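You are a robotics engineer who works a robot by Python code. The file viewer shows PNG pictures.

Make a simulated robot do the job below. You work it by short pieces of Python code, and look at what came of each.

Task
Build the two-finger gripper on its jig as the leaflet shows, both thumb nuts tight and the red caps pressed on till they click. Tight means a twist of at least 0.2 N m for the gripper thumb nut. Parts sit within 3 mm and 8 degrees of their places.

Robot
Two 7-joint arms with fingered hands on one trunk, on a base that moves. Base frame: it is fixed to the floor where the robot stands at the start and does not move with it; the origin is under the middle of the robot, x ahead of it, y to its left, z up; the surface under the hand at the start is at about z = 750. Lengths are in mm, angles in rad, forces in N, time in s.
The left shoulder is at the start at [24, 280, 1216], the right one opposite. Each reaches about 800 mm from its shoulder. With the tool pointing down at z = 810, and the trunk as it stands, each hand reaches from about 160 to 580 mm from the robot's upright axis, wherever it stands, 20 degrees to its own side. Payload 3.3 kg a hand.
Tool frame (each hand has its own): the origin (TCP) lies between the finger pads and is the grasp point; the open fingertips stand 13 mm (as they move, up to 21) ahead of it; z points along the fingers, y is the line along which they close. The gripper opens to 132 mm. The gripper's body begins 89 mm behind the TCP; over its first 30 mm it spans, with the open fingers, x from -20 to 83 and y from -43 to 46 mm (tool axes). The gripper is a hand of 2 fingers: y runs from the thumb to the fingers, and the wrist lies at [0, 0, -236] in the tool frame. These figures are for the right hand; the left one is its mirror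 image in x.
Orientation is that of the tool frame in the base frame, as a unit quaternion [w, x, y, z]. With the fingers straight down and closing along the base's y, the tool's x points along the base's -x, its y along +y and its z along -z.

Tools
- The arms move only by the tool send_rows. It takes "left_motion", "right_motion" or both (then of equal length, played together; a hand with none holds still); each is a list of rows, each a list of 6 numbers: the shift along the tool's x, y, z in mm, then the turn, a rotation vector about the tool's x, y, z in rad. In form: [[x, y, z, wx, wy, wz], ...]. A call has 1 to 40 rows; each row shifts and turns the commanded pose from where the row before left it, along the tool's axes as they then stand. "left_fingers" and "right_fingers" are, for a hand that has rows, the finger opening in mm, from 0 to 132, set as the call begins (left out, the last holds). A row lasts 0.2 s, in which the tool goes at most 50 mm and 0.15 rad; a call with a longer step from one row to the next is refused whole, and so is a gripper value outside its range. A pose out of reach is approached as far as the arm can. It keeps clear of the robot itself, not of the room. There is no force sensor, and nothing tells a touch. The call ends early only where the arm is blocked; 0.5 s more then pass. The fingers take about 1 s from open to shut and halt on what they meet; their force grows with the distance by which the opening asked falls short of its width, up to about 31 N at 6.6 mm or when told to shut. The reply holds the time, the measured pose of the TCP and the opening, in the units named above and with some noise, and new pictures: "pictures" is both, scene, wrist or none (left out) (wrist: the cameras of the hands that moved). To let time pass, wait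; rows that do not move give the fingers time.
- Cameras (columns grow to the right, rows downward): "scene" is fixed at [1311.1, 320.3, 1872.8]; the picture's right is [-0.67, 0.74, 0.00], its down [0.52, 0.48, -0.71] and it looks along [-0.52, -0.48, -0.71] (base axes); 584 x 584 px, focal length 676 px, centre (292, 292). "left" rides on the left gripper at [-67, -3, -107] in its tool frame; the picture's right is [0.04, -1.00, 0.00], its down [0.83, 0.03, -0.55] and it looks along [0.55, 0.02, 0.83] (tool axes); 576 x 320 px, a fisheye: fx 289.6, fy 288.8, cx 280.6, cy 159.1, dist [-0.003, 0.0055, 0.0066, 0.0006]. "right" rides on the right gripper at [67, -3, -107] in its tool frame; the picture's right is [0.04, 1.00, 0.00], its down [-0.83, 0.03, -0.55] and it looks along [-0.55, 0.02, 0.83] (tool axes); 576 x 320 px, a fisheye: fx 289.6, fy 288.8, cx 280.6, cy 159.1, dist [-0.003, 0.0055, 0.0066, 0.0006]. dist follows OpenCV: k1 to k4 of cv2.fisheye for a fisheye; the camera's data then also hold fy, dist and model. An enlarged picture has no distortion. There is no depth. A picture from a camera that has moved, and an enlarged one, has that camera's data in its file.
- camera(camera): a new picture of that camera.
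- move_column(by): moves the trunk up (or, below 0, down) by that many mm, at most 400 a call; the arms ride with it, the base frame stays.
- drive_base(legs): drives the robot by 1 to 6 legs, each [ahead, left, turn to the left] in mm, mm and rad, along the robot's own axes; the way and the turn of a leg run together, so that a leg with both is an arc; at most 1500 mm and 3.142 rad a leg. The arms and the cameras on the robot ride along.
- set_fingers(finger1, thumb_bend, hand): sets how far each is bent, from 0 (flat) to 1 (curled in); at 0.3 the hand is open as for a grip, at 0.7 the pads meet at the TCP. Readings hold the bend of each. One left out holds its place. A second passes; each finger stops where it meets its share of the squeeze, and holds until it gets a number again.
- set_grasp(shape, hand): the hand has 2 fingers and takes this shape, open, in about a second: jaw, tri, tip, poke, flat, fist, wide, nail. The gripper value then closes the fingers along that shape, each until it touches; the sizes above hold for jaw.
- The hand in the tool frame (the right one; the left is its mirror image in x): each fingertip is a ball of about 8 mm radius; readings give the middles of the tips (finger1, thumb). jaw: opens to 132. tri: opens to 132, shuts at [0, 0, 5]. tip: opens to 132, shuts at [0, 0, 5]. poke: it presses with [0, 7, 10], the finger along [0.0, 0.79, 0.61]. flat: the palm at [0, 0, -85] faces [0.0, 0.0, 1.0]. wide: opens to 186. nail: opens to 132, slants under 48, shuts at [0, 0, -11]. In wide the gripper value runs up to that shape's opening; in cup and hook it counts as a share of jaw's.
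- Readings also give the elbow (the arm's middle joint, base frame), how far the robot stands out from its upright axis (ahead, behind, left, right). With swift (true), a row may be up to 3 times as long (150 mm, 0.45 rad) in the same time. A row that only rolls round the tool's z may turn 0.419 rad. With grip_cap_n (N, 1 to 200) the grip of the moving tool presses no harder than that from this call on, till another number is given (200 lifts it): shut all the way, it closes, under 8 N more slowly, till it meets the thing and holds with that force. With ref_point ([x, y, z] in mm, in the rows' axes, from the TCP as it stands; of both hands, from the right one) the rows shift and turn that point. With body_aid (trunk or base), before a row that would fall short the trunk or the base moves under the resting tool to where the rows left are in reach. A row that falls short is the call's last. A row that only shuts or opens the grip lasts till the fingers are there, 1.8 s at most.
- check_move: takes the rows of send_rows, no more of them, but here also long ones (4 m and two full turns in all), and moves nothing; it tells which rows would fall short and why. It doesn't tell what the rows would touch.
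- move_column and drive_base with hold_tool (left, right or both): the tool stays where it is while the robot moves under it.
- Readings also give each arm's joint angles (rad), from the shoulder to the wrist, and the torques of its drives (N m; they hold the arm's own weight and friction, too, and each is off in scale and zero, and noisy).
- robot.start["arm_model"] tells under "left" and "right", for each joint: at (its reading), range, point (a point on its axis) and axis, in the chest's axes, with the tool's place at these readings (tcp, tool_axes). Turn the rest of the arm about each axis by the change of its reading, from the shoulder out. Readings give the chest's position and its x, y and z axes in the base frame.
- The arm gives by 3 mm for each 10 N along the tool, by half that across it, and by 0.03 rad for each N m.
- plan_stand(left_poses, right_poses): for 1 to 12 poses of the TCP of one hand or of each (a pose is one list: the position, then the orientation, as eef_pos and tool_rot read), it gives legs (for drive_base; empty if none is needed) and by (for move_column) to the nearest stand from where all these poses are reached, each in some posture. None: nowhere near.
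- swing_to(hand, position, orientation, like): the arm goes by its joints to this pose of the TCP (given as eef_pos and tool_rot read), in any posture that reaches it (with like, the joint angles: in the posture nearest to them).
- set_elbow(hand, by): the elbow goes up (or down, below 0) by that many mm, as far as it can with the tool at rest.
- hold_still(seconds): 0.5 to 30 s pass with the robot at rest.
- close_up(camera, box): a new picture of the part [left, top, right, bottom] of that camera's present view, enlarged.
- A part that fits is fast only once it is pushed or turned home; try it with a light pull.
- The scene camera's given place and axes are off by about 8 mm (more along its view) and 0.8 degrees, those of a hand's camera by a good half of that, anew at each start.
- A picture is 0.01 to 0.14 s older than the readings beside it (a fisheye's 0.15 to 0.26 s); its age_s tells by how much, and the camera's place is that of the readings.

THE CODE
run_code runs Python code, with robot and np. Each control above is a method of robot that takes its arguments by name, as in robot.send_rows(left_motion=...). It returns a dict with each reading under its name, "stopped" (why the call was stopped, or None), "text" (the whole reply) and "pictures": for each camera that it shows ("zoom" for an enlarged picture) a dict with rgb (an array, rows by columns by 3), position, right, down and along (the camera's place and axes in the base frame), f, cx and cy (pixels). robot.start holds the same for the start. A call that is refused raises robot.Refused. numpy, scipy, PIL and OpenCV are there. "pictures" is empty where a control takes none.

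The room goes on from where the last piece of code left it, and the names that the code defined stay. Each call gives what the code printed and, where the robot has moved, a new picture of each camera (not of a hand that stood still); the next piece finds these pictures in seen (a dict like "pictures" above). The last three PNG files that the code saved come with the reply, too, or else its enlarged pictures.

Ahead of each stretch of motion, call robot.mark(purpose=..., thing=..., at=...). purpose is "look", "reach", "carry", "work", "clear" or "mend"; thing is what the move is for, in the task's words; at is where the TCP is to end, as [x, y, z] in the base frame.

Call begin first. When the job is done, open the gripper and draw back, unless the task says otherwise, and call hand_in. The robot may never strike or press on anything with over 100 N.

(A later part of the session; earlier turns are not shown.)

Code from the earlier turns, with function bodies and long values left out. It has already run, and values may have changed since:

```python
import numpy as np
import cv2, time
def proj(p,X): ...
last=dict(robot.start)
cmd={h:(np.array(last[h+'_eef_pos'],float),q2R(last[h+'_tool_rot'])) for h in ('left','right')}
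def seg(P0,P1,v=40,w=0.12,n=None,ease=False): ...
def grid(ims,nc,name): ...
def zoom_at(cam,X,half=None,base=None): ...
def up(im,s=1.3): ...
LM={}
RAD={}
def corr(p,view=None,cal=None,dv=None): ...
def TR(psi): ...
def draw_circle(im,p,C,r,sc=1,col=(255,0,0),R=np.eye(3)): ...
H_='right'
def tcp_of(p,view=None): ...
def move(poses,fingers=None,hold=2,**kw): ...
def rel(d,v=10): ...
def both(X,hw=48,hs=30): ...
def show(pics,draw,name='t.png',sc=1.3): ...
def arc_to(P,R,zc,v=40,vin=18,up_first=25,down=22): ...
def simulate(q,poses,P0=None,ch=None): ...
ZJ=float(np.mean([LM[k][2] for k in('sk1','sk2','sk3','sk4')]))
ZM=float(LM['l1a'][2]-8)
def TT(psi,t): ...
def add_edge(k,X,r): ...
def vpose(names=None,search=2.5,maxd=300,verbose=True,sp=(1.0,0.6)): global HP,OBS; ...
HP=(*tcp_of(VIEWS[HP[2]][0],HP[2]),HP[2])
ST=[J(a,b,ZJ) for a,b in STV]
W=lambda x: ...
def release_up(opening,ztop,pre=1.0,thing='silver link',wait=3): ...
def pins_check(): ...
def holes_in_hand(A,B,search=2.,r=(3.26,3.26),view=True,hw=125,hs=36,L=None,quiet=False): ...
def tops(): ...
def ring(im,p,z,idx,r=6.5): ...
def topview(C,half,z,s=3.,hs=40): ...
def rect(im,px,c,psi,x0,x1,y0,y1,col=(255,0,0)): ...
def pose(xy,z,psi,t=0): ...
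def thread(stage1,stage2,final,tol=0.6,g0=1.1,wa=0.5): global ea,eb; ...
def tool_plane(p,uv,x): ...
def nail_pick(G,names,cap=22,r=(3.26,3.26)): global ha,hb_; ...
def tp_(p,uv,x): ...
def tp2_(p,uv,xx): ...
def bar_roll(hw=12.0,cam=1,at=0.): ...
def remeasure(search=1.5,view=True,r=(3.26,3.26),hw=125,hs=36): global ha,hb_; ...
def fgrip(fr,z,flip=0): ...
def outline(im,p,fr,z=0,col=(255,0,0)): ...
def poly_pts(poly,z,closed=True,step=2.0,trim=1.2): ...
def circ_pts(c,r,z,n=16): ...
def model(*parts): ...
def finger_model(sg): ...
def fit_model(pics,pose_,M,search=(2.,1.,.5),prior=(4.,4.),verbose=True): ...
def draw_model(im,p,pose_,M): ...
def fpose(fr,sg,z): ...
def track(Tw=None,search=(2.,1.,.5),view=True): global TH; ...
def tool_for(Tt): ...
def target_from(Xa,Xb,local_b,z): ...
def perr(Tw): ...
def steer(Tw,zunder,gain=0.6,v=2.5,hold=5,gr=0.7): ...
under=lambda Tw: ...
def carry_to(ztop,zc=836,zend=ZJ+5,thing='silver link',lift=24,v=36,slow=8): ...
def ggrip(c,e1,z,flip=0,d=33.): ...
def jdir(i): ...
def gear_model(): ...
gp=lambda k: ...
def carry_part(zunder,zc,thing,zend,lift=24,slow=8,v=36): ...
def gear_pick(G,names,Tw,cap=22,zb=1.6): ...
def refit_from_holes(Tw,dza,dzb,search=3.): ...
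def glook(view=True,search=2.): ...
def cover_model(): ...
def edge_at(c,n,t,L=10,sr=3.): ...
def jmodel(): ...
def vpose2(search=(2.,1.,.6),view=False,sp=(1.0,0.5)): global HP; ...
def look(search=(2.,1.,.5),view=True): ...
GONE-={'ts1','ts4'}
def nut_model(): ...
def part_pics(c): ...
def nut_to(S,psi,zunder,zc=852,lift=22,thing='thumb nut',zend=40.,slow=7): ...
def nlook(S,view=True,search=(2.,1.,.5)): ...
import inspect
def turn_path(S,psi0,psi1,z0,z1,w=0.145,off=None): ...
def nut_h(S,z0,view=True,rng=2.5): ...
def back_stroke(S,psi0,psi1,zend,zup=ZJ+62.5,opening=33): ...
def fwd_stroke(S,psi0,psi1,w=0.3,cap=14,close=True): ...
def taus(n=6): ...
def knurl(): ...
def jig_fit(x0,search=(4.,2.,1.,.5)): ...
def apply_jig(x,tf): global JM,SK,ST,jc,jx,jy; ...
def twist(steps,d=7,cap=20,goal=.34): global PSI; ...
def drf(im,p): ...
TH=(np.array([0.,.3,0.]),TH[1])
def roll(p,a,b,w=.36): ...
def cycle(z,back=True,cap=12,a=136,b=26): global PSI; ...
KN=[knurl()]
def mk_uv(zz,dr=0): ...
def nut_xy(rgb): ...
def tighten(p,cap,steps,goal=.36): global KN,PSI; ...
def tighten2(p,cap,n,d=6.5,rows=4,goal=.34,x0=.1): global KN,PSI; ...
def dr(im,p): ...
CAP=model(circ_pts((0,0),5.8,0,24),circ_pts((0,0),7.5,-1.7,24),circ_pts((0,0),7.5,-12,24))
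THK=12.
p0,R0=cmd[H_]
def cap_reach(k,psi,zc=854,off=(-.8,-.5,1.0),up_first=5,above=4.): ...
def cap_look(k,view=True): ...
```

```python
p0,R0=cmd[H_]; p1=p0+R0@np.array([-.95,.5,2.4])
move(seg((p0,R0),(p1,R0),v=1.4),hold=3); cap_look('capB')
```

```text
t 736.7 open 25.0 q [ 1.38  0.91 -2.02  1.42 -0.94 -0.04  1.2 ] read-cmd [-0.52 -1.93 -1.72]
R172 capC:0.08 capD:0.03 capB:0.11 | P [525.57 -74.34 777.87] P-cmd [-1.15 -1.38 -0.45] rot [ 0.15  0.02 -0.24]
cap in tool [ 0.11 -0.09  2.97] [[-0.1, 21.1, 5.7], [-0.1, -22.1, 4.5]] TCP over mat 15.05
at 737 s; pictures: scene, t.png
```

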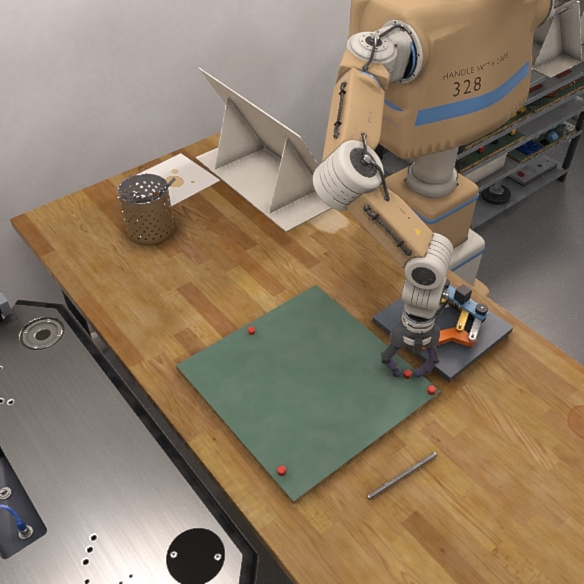

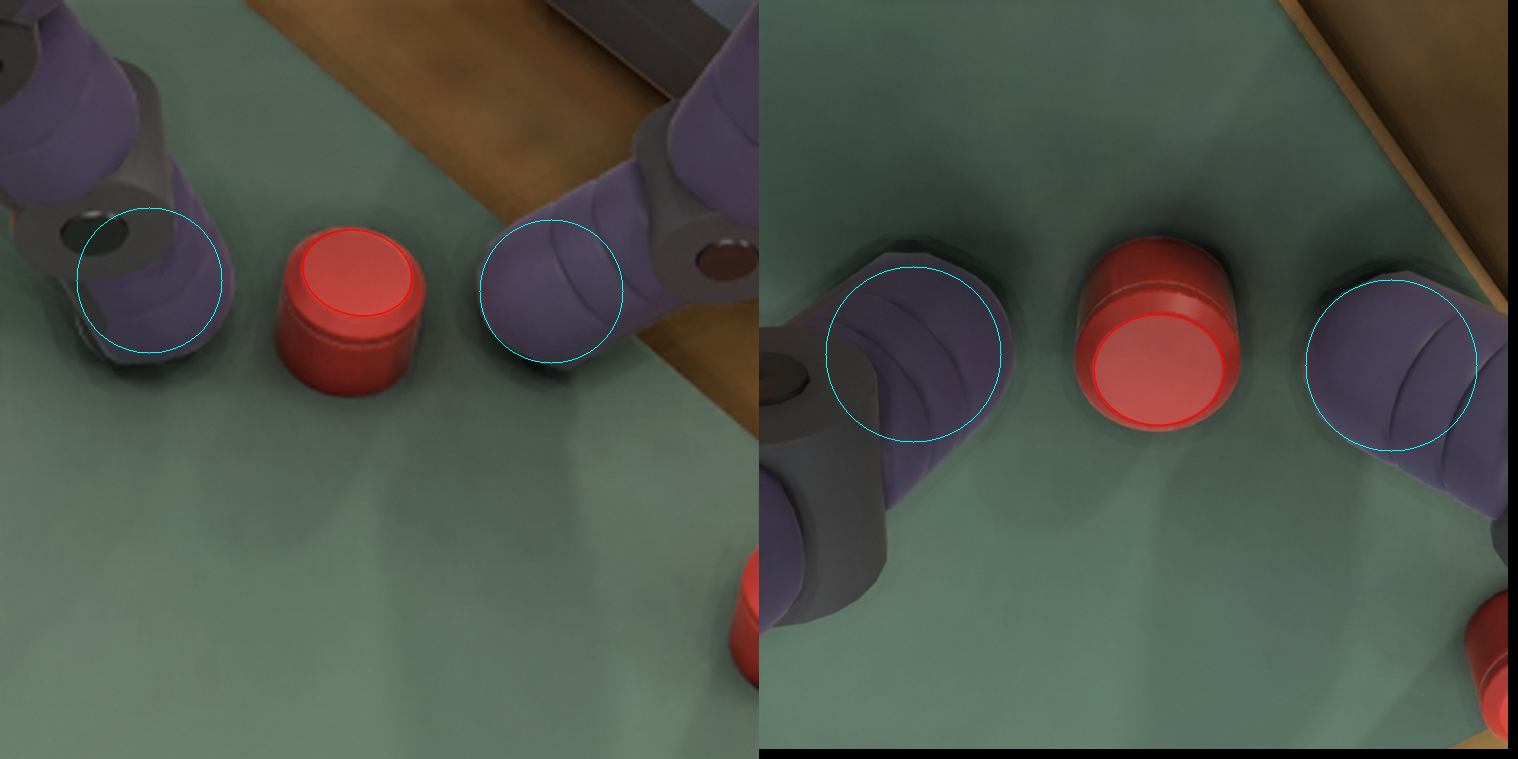

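```python
def cap_close(k,capn=5):
    global TH
    c=LM[k]; h=HP[1].T@(c-HP[0]); move([cmd[H_]],fingers=0,hold=0,grip_cap_n=capn); GONE.add(k)
    y=np.mean(last['right_fingertips'],0)[1]; print(last['right_fingertips'])
    vpose(); return track((np.r_[W(np.array([h[0],y,h[2]]))[:2],c[2]],np.eye(3)),search=(1.5,.8,.4))
Tw=cap_close('capB')
```

```text
t 737.8 open 11.5 q [ 1.38  0.91 -2.02  1.42 -0.94 -0.04  1.2 ] read-cmd [-0.32 -1.93 -1.62]
[[0.2, 13.0, 4.2], [0.1, -13.8, 4.6]]
R173 capC:0.01 | P [525.67 -73.94 778.31] P-cmd [-1.04 -0.97 -0.01] rot [ 0.16  0.09 -0.24]
  model fit d [-0.19 -0.19  0.19  1.27  1.34 -1.48] inliers ['39/72', '36/72']
  part at [525.77 -74.6  775.09] over jig 4.2 tilt [ 1.33 -1.28] in hand [ 0.37 -0.56  3.22]
at 738 s; pictures: scene, right, t.png
```

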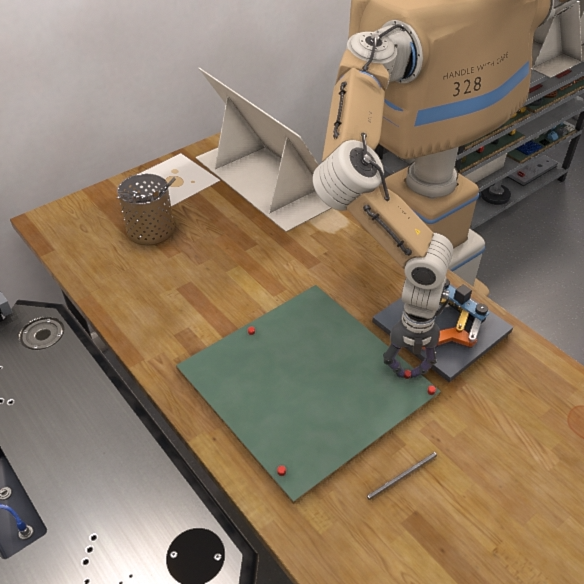

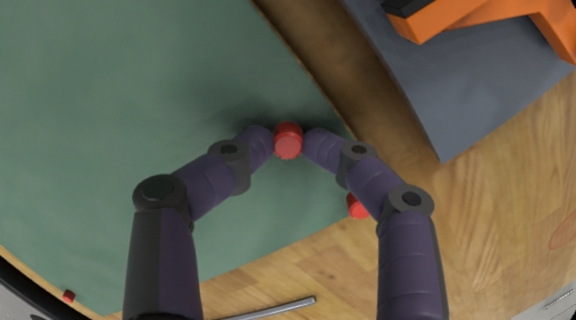

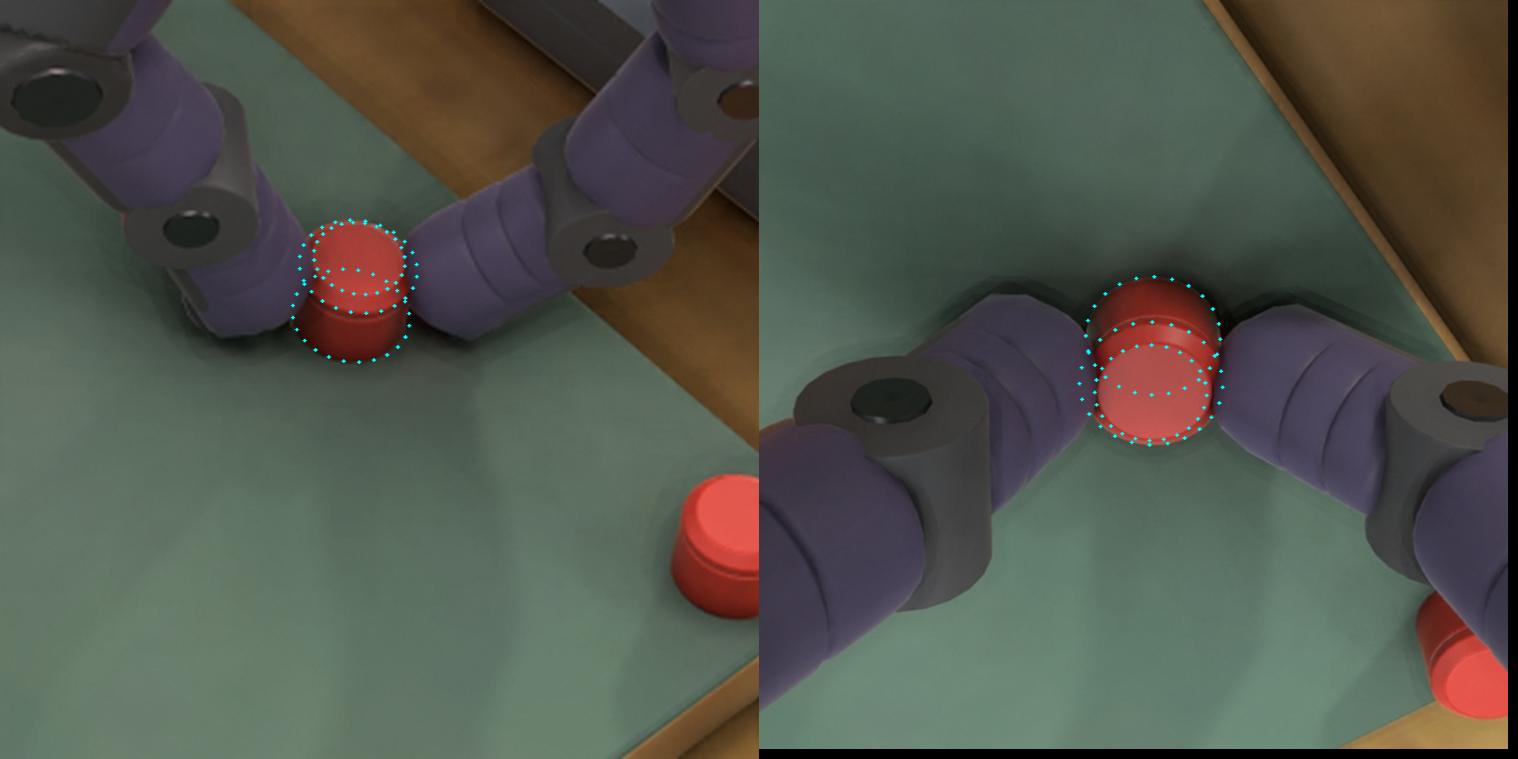

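```python
def red_xy():
    im=robot.close_up(camera='right',box=[258,110,318,170])['pictures']['zoom']['rgb'].astype(float)
    m=(im[...,0]>1.5*im[...,1])&(im[...,0]>1.35*im[...,2])&(im[...,0]>50); ys,xs=np.nonzero(m)
    return np.array([xs.mean(),ys.mean(),m.sum()**.5]).round(1) if m.sum()>500 else np.zeros(3)
def cap_to(i,psi,off=(-1.2,-.4,.6),zunder=41.5,zc=ZJ+64,tilt=0):
    T=LM['tp%d'%(i+1)]; R_=TT(psi,tilt); P_=np.r_[T[:2],ZJ+zunder+THK]-R_@TH[0]-np.array(off)
    robot.mark(purpose='carry',thing='red cap',at=[float(x) for x in P_+[0,0,28-zunder]])
    p0,R0=cmd[H_]; a=red_xy(); move(seg((p0,R0),(p0+[0,0,9],R0),v=4.5),hold=0); b=red_xy(); print('cap in picture',a,b)
    if np.abs(a-b).max()>14: return False
    path=arc_to(P_+[0,0,3],R_,zc,v=36,vin=12,up_first=10,down=8); path+=[(P_+[0,0,1],R_),(P_,R_)]
    o,w,mm=simulate(np.array(last['right_joint angles']),path); print(len(path),o[-1],round(w,2),round(mm,2)); assert w<1
    move(path,hold=5); print(red_xy()); return True
def clook(i,view=True,search=(1.5,.8,.4)):
    T=LM['tp%d'%(i+1)]; vpose2(); Tw=track(search=search,view=view); b=Tw[0]-Tw[1][:,2]*THK; e=b-T
    print('  underside err',e[:2],'over jig %.2f'%(b[2]-ZJ),'tips',last['right_fingertips'],'tau',last['right_joint torques']); return Tw,e
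if cap_to(1,42): Tw,e=clook(1)
```

```text
t 738.7 open 8.8 q [ 1.4   0.92 -2.01  1.45 -0.97 -0.05  1.21] read-cmd [-1.82 -2.33 -0.72]
cap in picture [288.7 294.1 225.9] [293.2 295.6 222.4]
12 [ 1.42  0.78 -1.97  2.13 -1.19 -0.37  1.97] 0.0 0.27
t 742.2 open 8.6 q [ 1.44  0.77 -2.    2.16 -1.18 -0.37  2.  ] read-cmd [-0.66 -1.75  1.08]
[203.8 228.  337.1]
R174 ['tp1', 'tp3', 'capC'] edges 160/177 | P [ 360.3  -148.61  828.04] shift [-0.2   0.15  0.04] P-cmd [-1.56 -0.56  1.02] rot [ 0.13 -0.06 -0.14]
  model fit d [ 0.    0.72 -0.4  -0.97 -2.52  5.08] inliers ['44/72', '39/72']
  part at [ 360.21 -148.48  824.42] over jig 53.5 tilt [-1.28 -0.28] in hand [-0.02  0.16  3.62]
  underside err [-0.29  0.7 ] over jig 41.52 tips [[-0.2, 13.3, 5.7], [0.0, -12.9, 5.3]] tau [11.41, 0.56, 4.45, 2.41, -0.13, -0.09, -0.03]
at 742 s; pictures: scene, right, t.png
```

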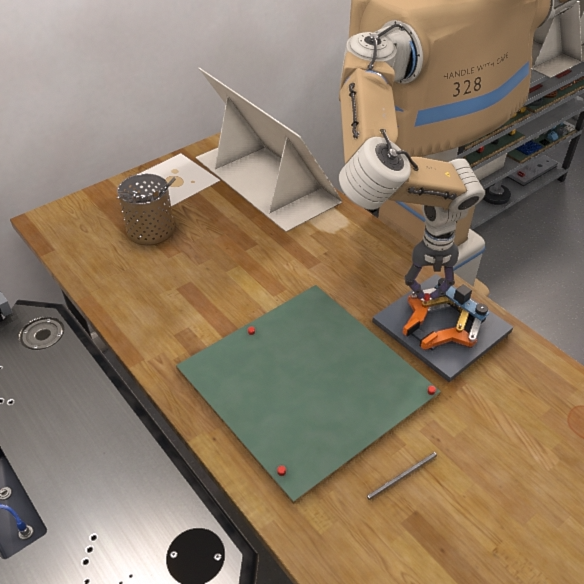

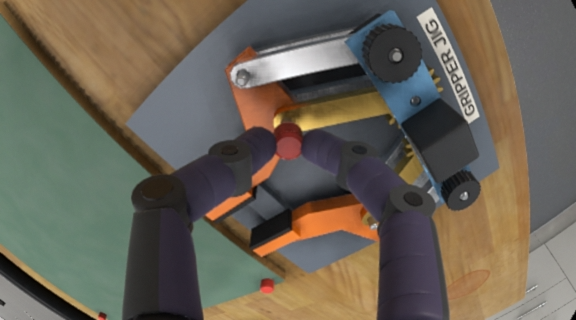

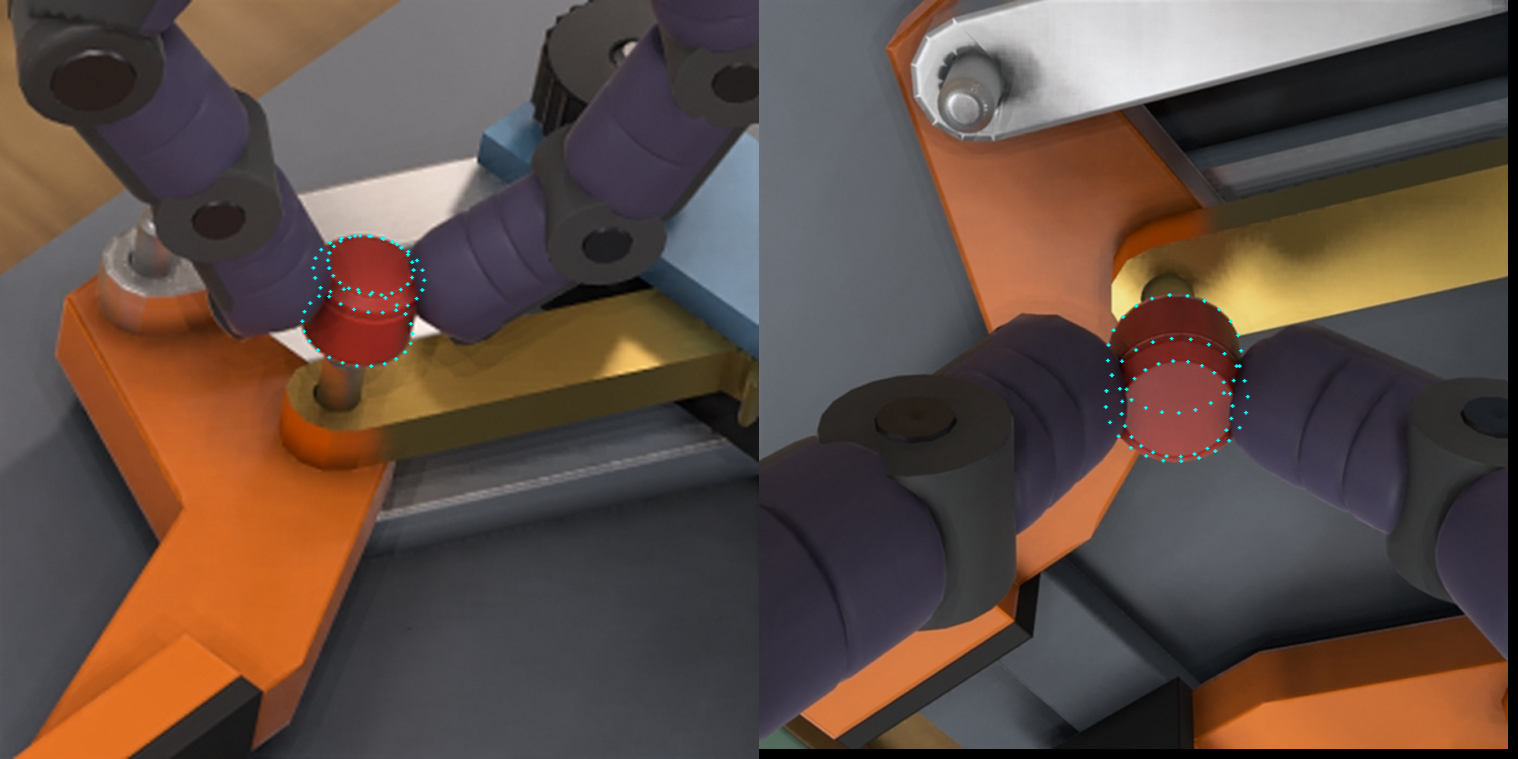

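```python
move(rel([.25,-.5,-3.4],v=1.8),hold=3); Tw,e=clook(1)
```

```text
t 743.3 open 8.6 q [ 1.44  0.77 -2.    2.15 -1.17 -0.38  2.  ] read-cmd [ 0.49 -1.95  0.28]
R175 ['tp1', 'capC'] edges 95/103 | P [ 362.14 -150.63  824.04] shift [-1.22 -1.51  0.38] P-cmd [ 0.03 -2.08  0.42] rot [ 0.54  0.   -0.2 ]
  model fit d [-0.52 -0.46  1.06  0.08 -0.79  5.15] inliers ['23/72', '45/72']
  part at [ 361.46 -150.94  821.48] over jig 50.6 tilt [-1.93 -0.91] in hand [0.73 0.2  2.56]
  underside err [ 1.11 -1.63] over jig 38.59 tips [[-0.2, 13.3, 5.7], [0.0, -12.9, 5.3]] tau [11.21, 0.36, 4.54, 2.85, -0.16, -0.07, -0.06]
at 743 s; pictures: scene, t.png
```

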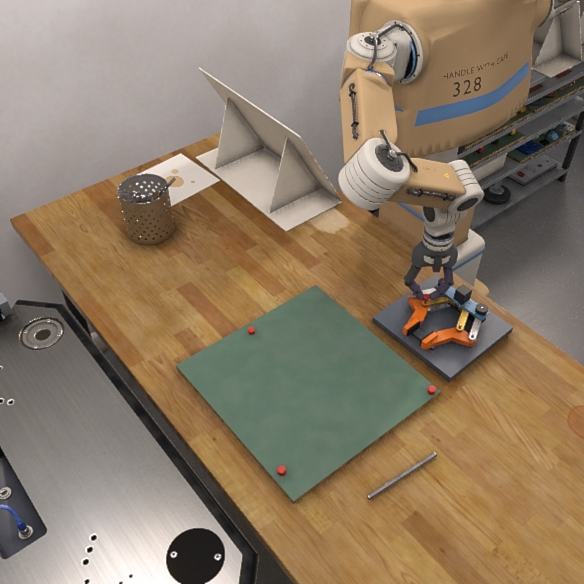

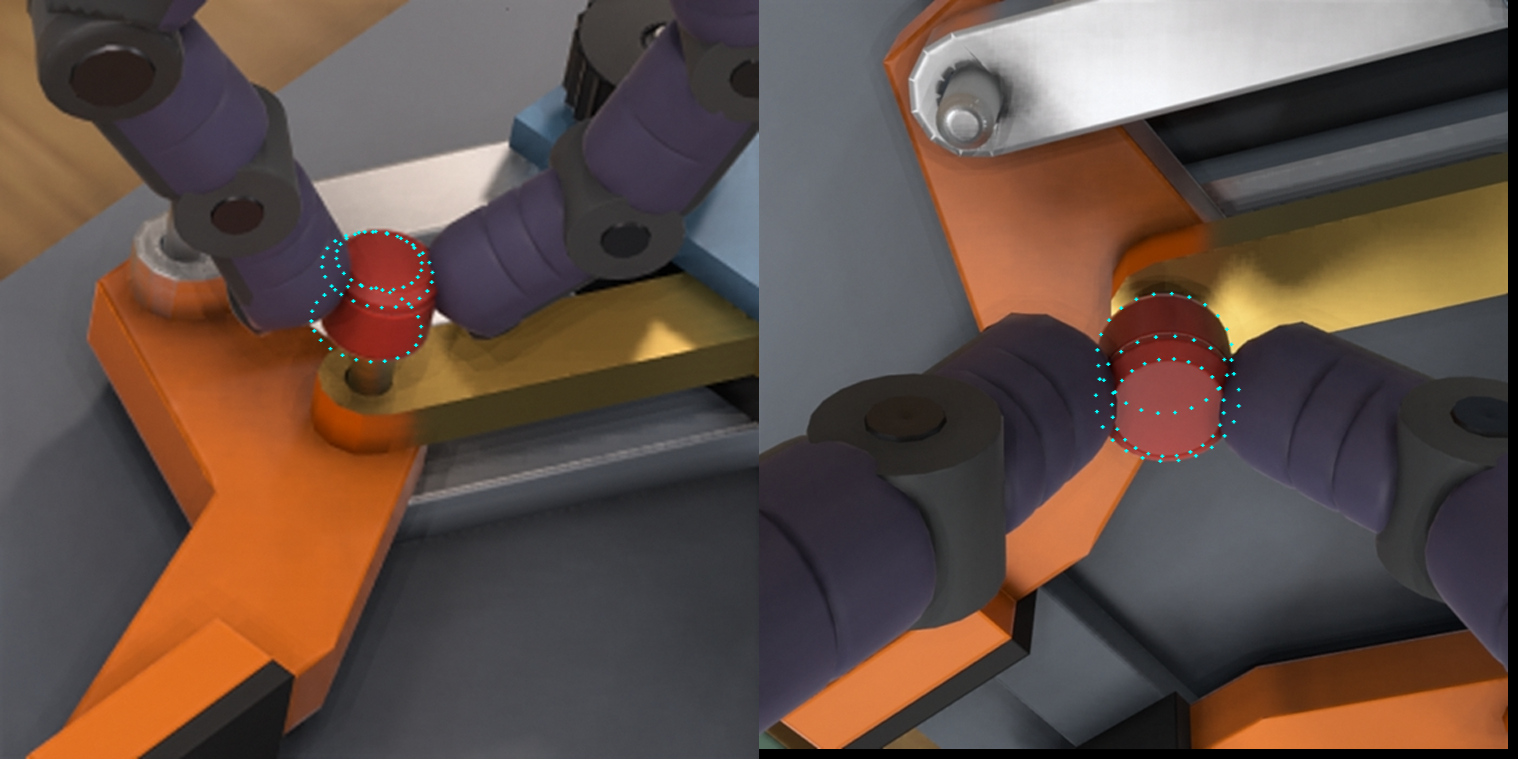

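```python
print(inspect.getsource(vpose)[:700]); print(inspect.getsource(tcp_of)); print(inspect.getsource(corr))
add_edge('nt1',np.r_[ST[0][:2],ZJ+50.],RAD['ts4']); add_edge('nt2',np.r_[ST[3][:2],ZJ+50.],RAD['ts4']); GONE.add('tp2')
for i in range(2):
    vpose(); vpose2()
```

```text
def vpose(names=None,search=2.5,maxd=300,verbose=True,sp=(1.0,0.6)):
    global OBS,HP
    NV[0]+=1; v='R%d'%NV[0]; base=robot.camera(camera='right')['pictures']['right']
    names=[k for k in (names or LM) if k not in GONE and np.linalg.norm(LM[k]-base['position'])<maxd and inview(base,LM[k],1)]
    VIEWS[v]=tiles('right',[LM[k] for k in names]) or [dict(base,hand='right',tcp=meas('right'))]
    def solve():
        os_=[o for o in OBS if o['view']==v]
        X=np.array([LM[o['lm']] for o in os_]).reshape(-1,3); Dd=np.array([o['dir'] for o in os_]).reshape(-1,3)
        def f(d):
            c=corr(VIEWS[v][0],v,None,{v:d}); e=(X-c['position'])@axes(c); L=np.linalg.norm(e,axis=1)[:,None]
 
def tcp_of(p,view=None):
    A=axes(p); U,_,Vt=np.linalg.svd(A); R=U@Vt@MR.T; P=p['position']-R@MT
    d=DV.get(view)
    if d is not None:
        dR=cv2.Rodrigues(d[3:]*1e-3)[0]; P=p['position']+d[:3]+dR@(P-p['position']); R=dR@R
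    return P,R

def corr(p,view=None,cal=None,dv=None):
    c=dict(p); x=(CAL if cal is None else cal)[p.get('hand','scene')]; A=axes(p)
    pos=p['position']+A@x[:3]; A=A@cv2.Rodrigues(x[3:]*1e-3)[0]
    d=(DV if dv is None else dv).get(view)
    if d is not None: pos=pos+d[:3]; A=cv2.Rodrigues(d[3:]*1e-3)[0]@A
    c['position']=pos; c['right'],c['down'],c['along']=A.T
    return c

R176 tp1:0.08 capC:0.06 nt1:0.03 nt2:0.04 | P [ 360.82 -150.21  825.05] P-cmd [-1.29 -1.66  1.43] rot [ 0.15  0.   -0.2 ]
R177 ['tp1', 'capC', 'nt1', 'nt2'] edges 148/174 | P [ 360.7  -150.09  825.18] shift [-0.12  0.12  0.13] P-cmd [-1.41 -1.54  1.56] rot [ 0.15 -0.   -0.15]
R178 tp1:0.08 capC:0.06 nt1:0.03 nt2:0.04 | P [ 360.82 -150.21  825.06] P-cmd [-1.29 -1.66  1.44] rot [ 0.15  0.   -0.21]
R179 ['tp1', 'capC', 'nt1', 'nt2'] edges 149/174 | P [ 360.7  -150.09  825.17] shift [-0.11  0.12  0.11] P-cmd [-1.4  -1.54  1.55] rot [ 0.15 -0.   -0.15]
at 743 s; pictures: 3812_zoom.png, 3813_zoom.png, 3814_zoom.png
```

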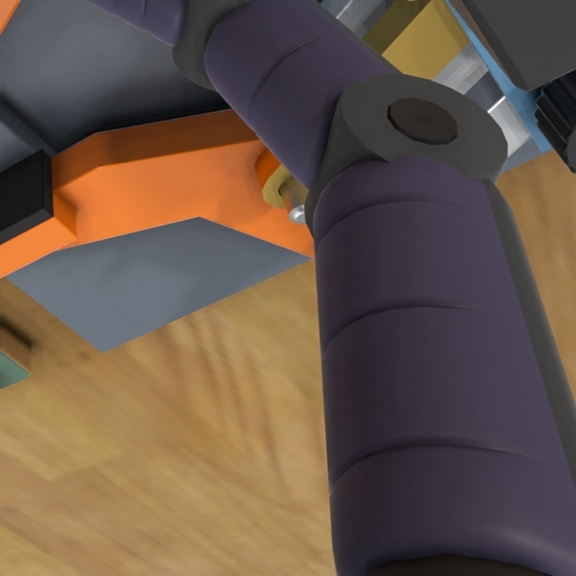

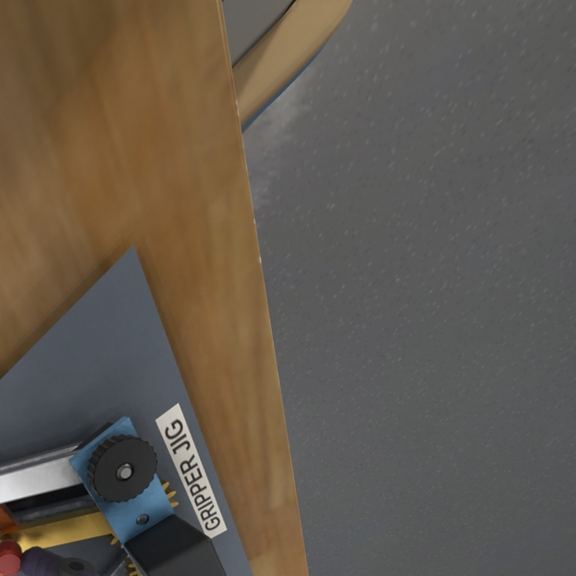

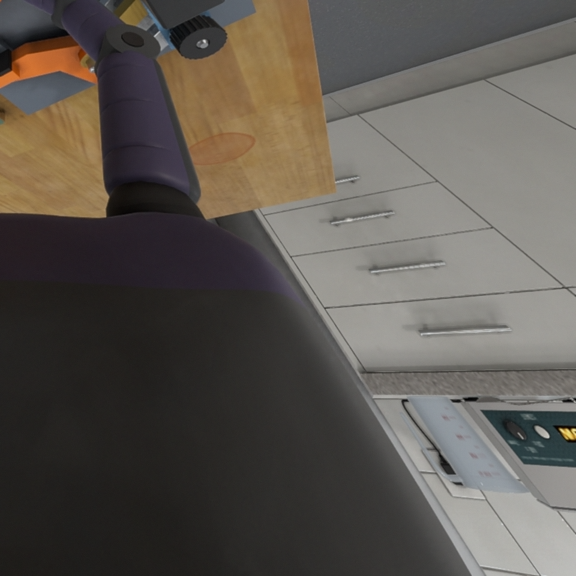

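```python
TH=(np.array([-.02,.16,3.62]),HP[1].T); Tw,e=clook(1)
```

```text
R180 ['tp1', 'capC', 'nt1', 'nt2'] edges 151/175 | P [ 360.71 -150.09  825.18] shift [-0.11  0.12  0.12] P-cmd [-1.4  -1.54  1.56] rot [ 0.15 -0.   -0.15]
  model fit d [-0.04 -0.07  0.05 -0.46 -1.3  -5.72] inliers ['43/72', '45/72']
  part at [ 360.47 -149.98  821.61] over jig 50.7 tilt [-1.27  0.53] in hand [0.11 0.23 3.57]
  underside err [-0.02 -0.97] over jig 38.71 tips [[-0.2, 13.3, 5.7], [0.0, -12.9, 5.3]] tau [11.21, 0.36, 4.54, 2.85, -0.16, -0.07, -0.06]
at 743 s; pictures: t.png
```

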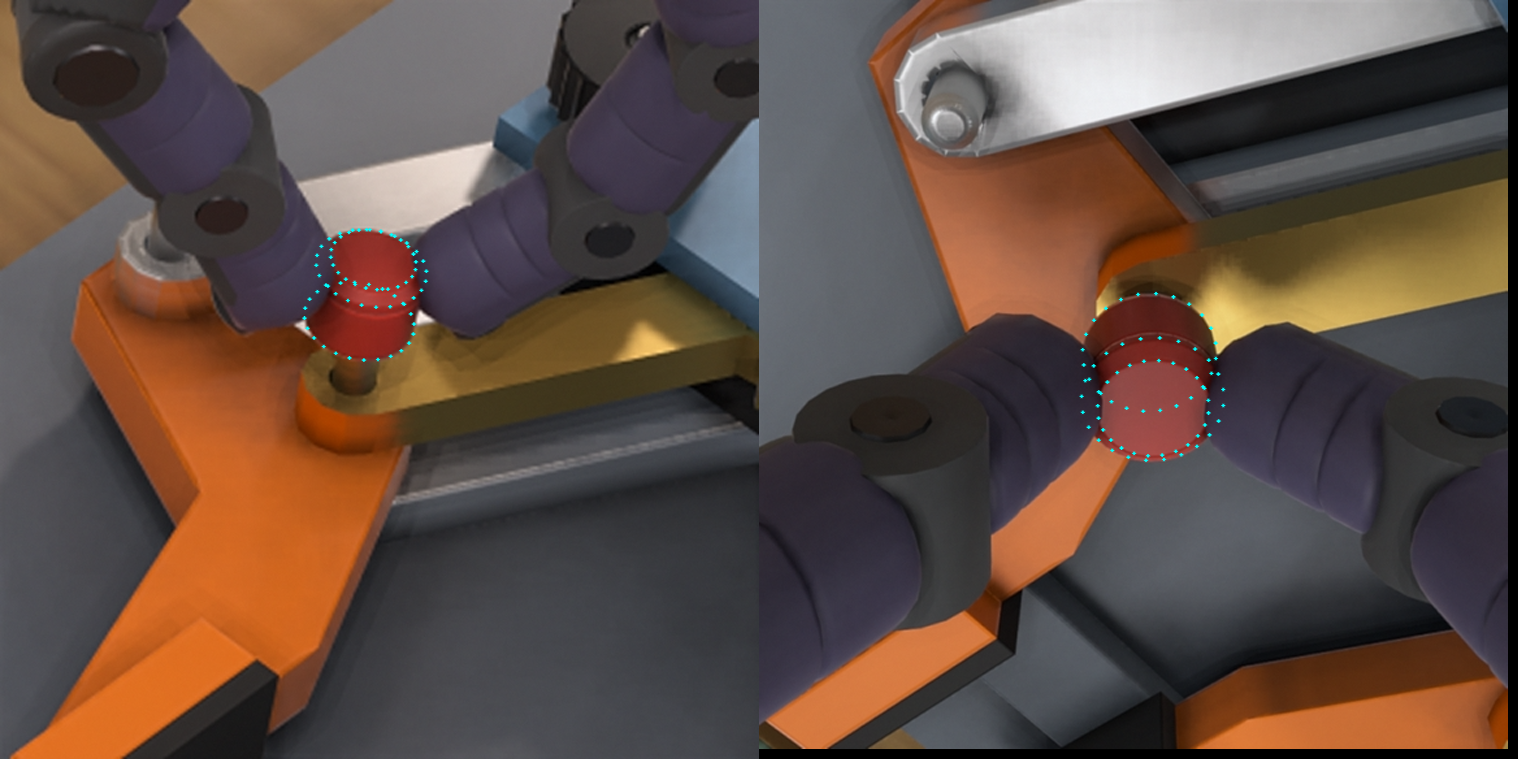

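```python
move(rel([.1,.55,-1.0],v=1.8),hold=3); Tw,e=clook(1,view=False)
if np.linalg.norm(e[:2])<.55:
    move(rel([0,0,-3.5],v=1.2),hold=2); Tw,e=clook(1)
```

```text
t 744.2 open 8.6 q [ 1.43  0.77 -2.    2.15 -1.16 -0.38  1.99] read-cmd [-1.11 -1.   -0.42]
R181 ['tp1', 'capC', 'nt1', 'nt2'] edges 153/177 | P [ 360.34 -149.04  823.7 ] shift [-0.12  0.18 -0.02] P-cmd [-1.87 -1.03  1.08] rot [ 0.14 -0.02 -0.14]
  model fit d [ 0.04  0.01 -0.01  0.12  0.15  1.09] inliers ['42/72', '41/72']
  part at [ 360.16 -148.92  820.12] over jig 49.2 tilt [-1.15  0.39] in hand [0.07 0.2  3.57]
  underside err [-0.35  0.11] over jig 37.22 tips [[-0.2, 13.3, 5.7], [0.0, -12.9, 5.3]] tau [11.03, 0.47, 4.38, 2.12, -0.05, -0.09, 0.01]
t 745.3 open 8.6 q [ 1.42  0.77 -2.    2.13 -1.16 -0.39  1.98] read-cmd [-1.01 -2.   -0.32]
R182 ['tp1', 'capC', 'nt1', 'nt2'] edges 156/175 | P [ 360.41 -149.23  820.55] shift [-0.16  0.18 -0.07] P-cmd [-1.8  -1.23  1.43] rot [ 0.13 -0.02 -0.17]
  model fit d [ 0.07  0.08 -0.27 -0.09  0.33 -1.06] inliers ['38/72', '38/72']
  part at [ 360.33 -149.03  816.71] over jig 45.8 tilt [-0.81  0.51] in hand [-0.06  0.2   3.84]
  underside err [-0.26 -0.02] over jig 33.81 tips [[-0.2, 13.3, 5.7], [0.0, -12.9, 5.3]] tau [10.94, 0.75, 4.41, 2.2, -0.01, -0.07, -0.06]
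at 745 s; pictures: scene, right, t.png
```

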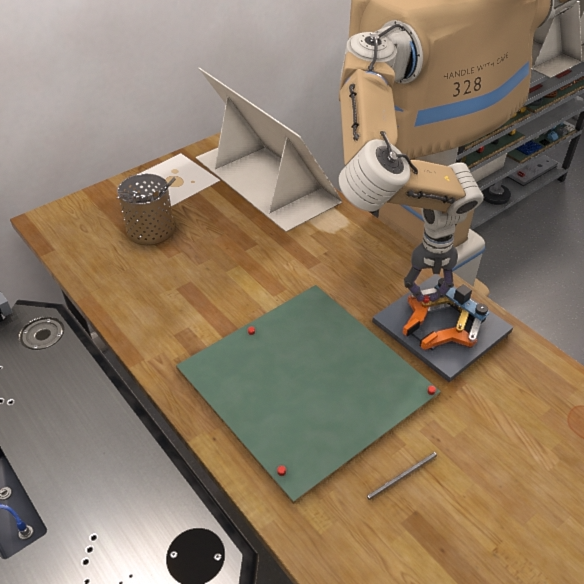

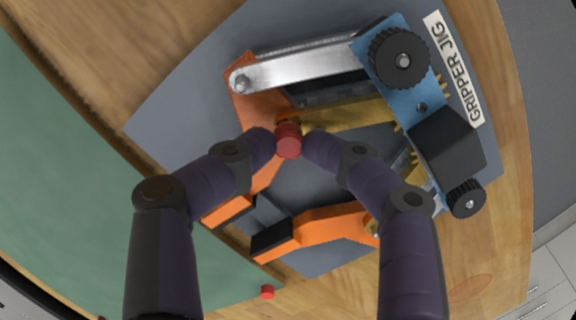

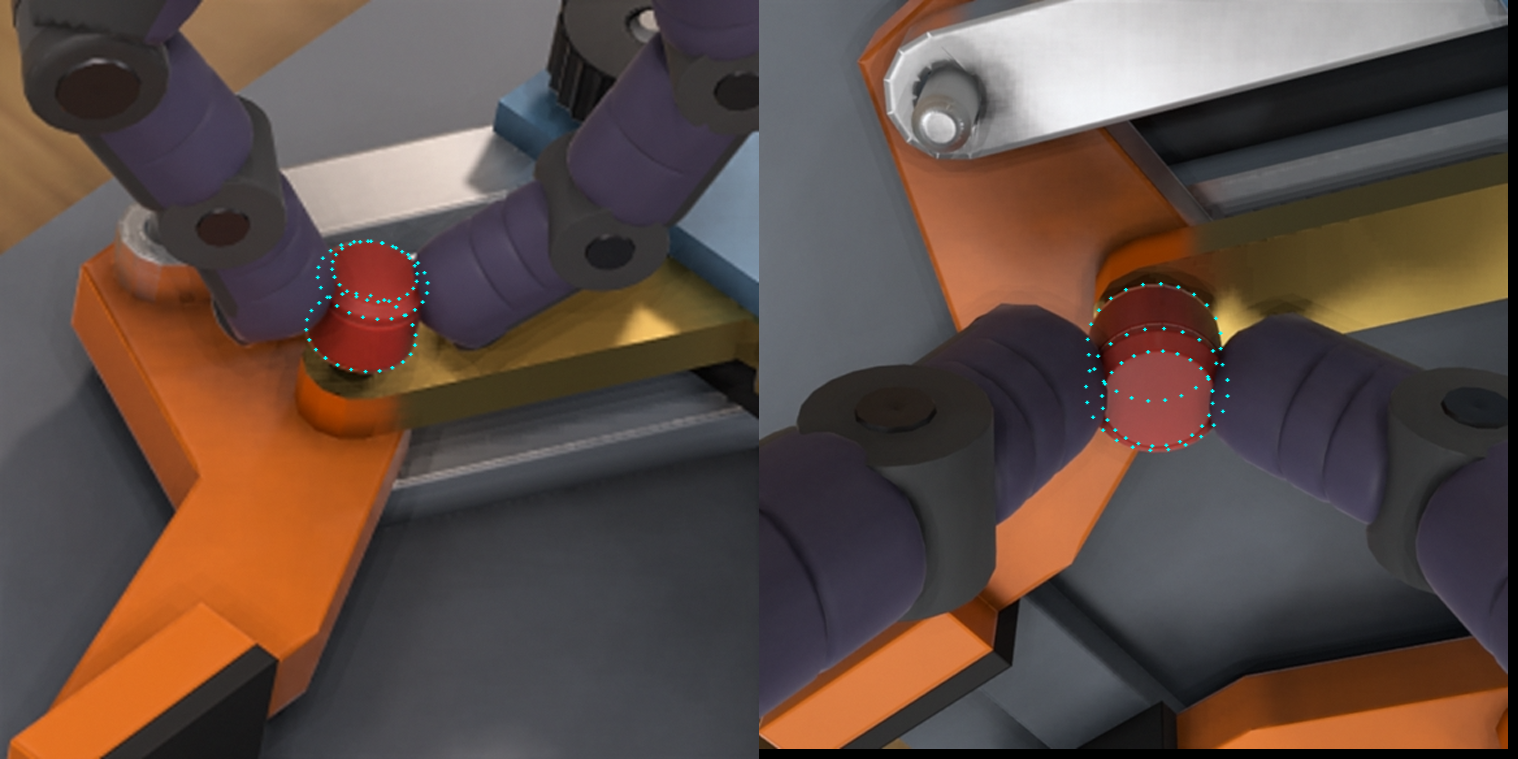

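```python
move(rel([0.1,0,-4.],v=1.4),hold=2); Tw,e=clook(1)
```

```text
t 746.4 open 8.5 q [ 1.41  0.76 -2.    2.12 -1.15 -0.4   1.97] read-cmd [-1.31 -1.3   0.58]
R183 ['capC', 'nt1', 'nt2'] edges 153/178 | P [ 360.15 -148.92  816.62] shift [-0.12  0.24  0.05] P-cmd [-2.15 -0.91  1.5 ] rot [ 0.14  0.01 -0.13]
  model fit d [ 0.18  0.01 -0.13  2.27 -0.84 -0.15] inliers ['37/72', '37/72']
  part at [ 360.18 -148.89  812.64] over jig 41.7 tilt [-1.62 -1.77] in hand [-0.03 -0.01  3.98]
  underside err [-0.24  0.6 ] over jig 29.75 tips [[-0.2, 13.3, 5.7], [0.0, -12.9, 5.3]] tau [11.3, 0.52, 3.98, 2.67, -0.09, -0.12, 0.03]
at 746 s; pictures: scene, right, t.png
```

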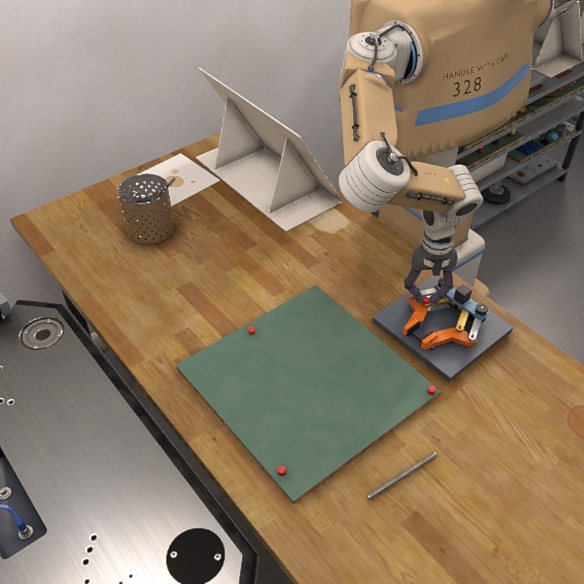

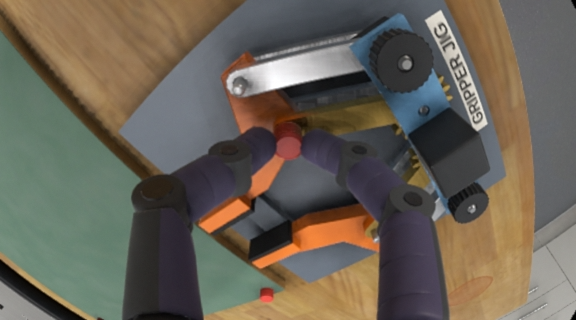

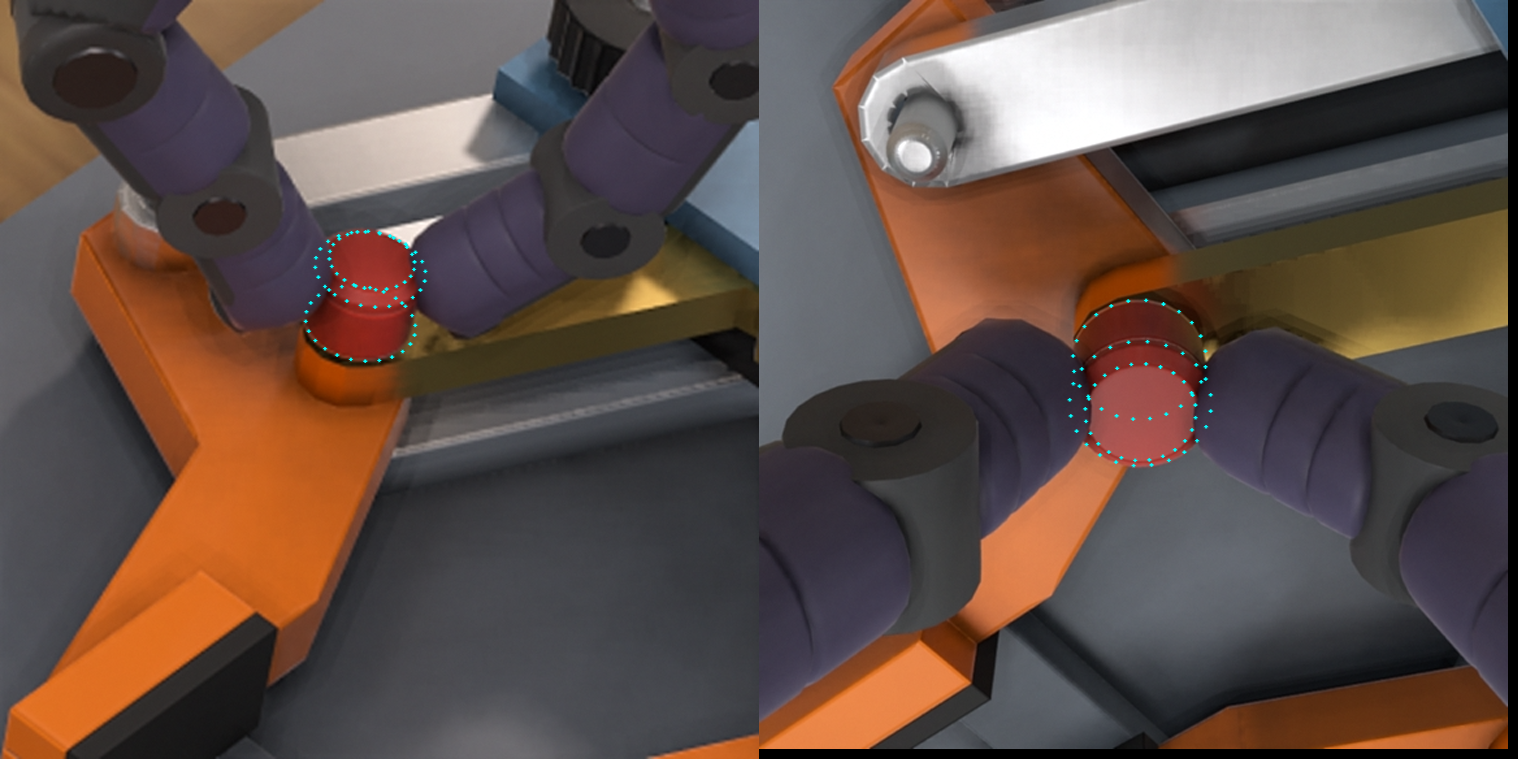

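```python
robot.mark(purpose='work',thing='red cap',at=[float(x) for x in cmd[H_][0]-[0,0,2]])
Z0=cmd[H_][0][2]
move(rel([0.,0,-4.5],v=1.2),hold=1,grip_cap_n=13); TH=(TH[0]-[0,0,.6],TH[1]); Tw,e=clook(1)
```

```text
t 747.5 open 7.5 q [ 1.4   0.76 -2.    2.11 -1.14 -0.4   1.96] read-cmd [-1.11 -1.7   1.78]
R184 ['tp1', 'capC', 'nt1', 'nt2'] edges 158/177 | P [ 360.98 -148.41  813.6 ] shift [-0.18  0.19  0.07] P-cmd [-1.33 -0.4   2.98] rot [ 0.13 -0.03 -0.21]
  model fit d [-0.17 -0.3   1.12 -1.14  2.56  7.16] inliers ['42/72', '40/72']
  part at [ 361.05 -148.59  811.34] over jig 40.4 tilt [ 1.05 -0.66] in hand [ 0.08 -0.19  2.25]
  underside err [0.07 0.66] over jig 28.44 tips [[-0.9, 12.2, 4.9], [0.0, -12.9, 5.3]] tau [10.56, 0.99, 3.39, 1.39, -0.13, -0.24, -0.09]
at 748 s; pictures: scene, t.png
```

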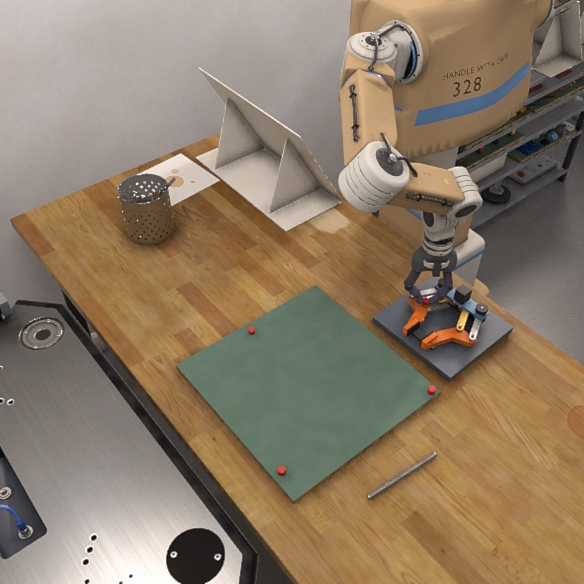

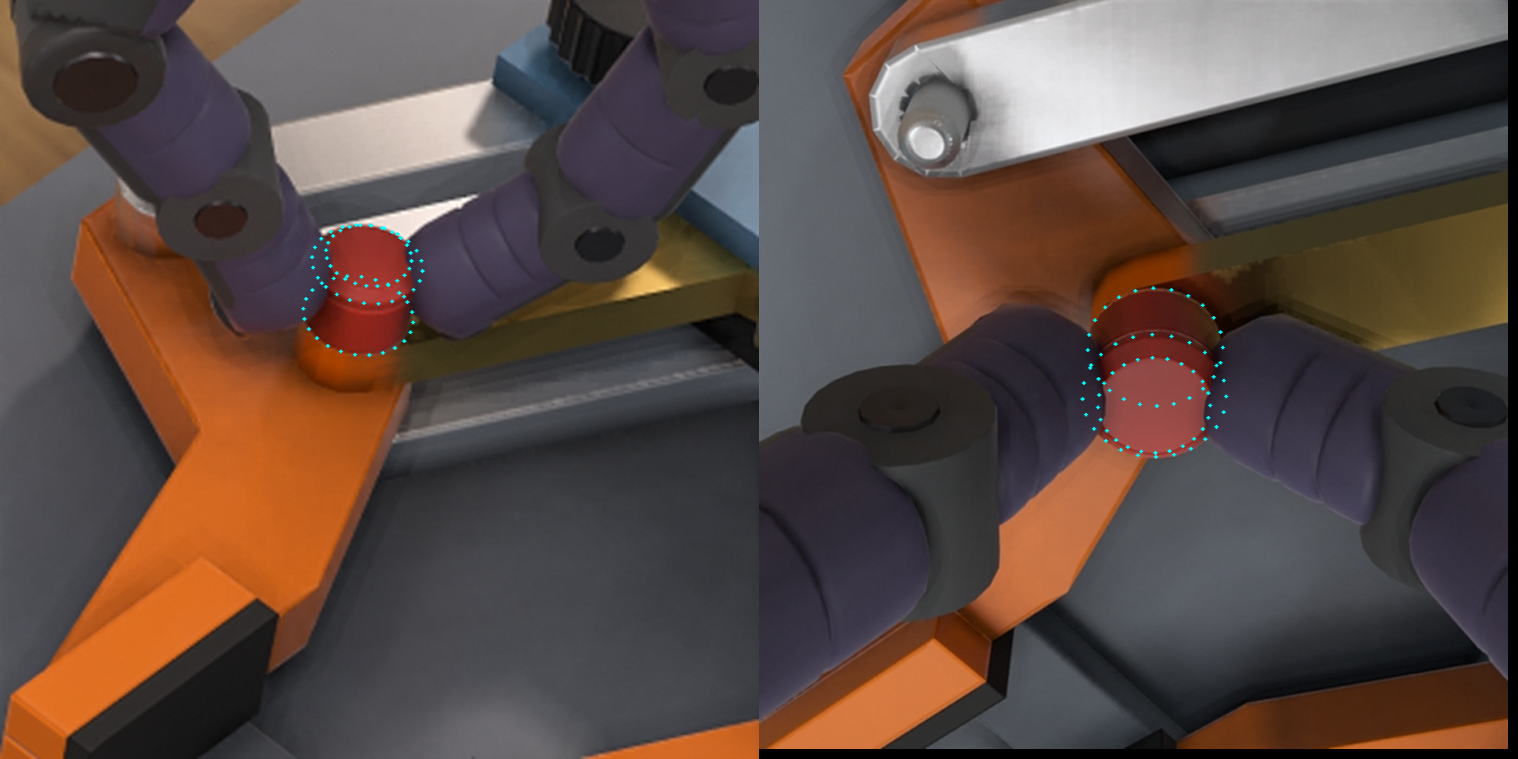

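```python
def cap_pic(i,half=14):
    T=LM['tp%d'%(i+1)]; return zoom_at('scene',np.r_[T[:2],ZJ+31],half)['rgb']
A0=cap_pic(1)
move(rel([0.,0,4.2],v=1.4),hold=2,grip_cap_n=9); Tw,e=clook(1,view=False)
grid([up(A0,1.3),up(cap_pic(1),1.3)],2,'t.png')
```

```text
t 749.4 open 8.0 q [ 1.41  0.77 -2.    2.12 -1.15 -0.4   1.97] read-cmd [ 0.79 -1.7   0.08]
R185 ['tp1', 'tp3', 'capC', 'nt1', 'nt2'] edges 156/176 | P [ 361.03 -148.7   815.44] shift [-0.12  0.14  0.14] P-cmd [-1.28 -0.7   0.62] rot [ 0.16  0.03 -0.15]
  model fit d [ 0.04 -0.02 -1.66  0.59 -0.17 -6.51] inliers ['45/72', '43/72']
  part at [ 361.11 -148.97  811.53] over jig 40.6 tilt [ 0.82 -1.39] in hand [ 0.12 -0.26  3.92]
  underside err [0.18 0.44] over jig 28.63 tips [[0.9, 12.5, 5.9], [0.0, -12.9, 5.3]] tau [10.96, 0.32, 4.53, 2.63, -0.31, -0.14, 0.03]
at 749 s; pictures: scene, t.png
```

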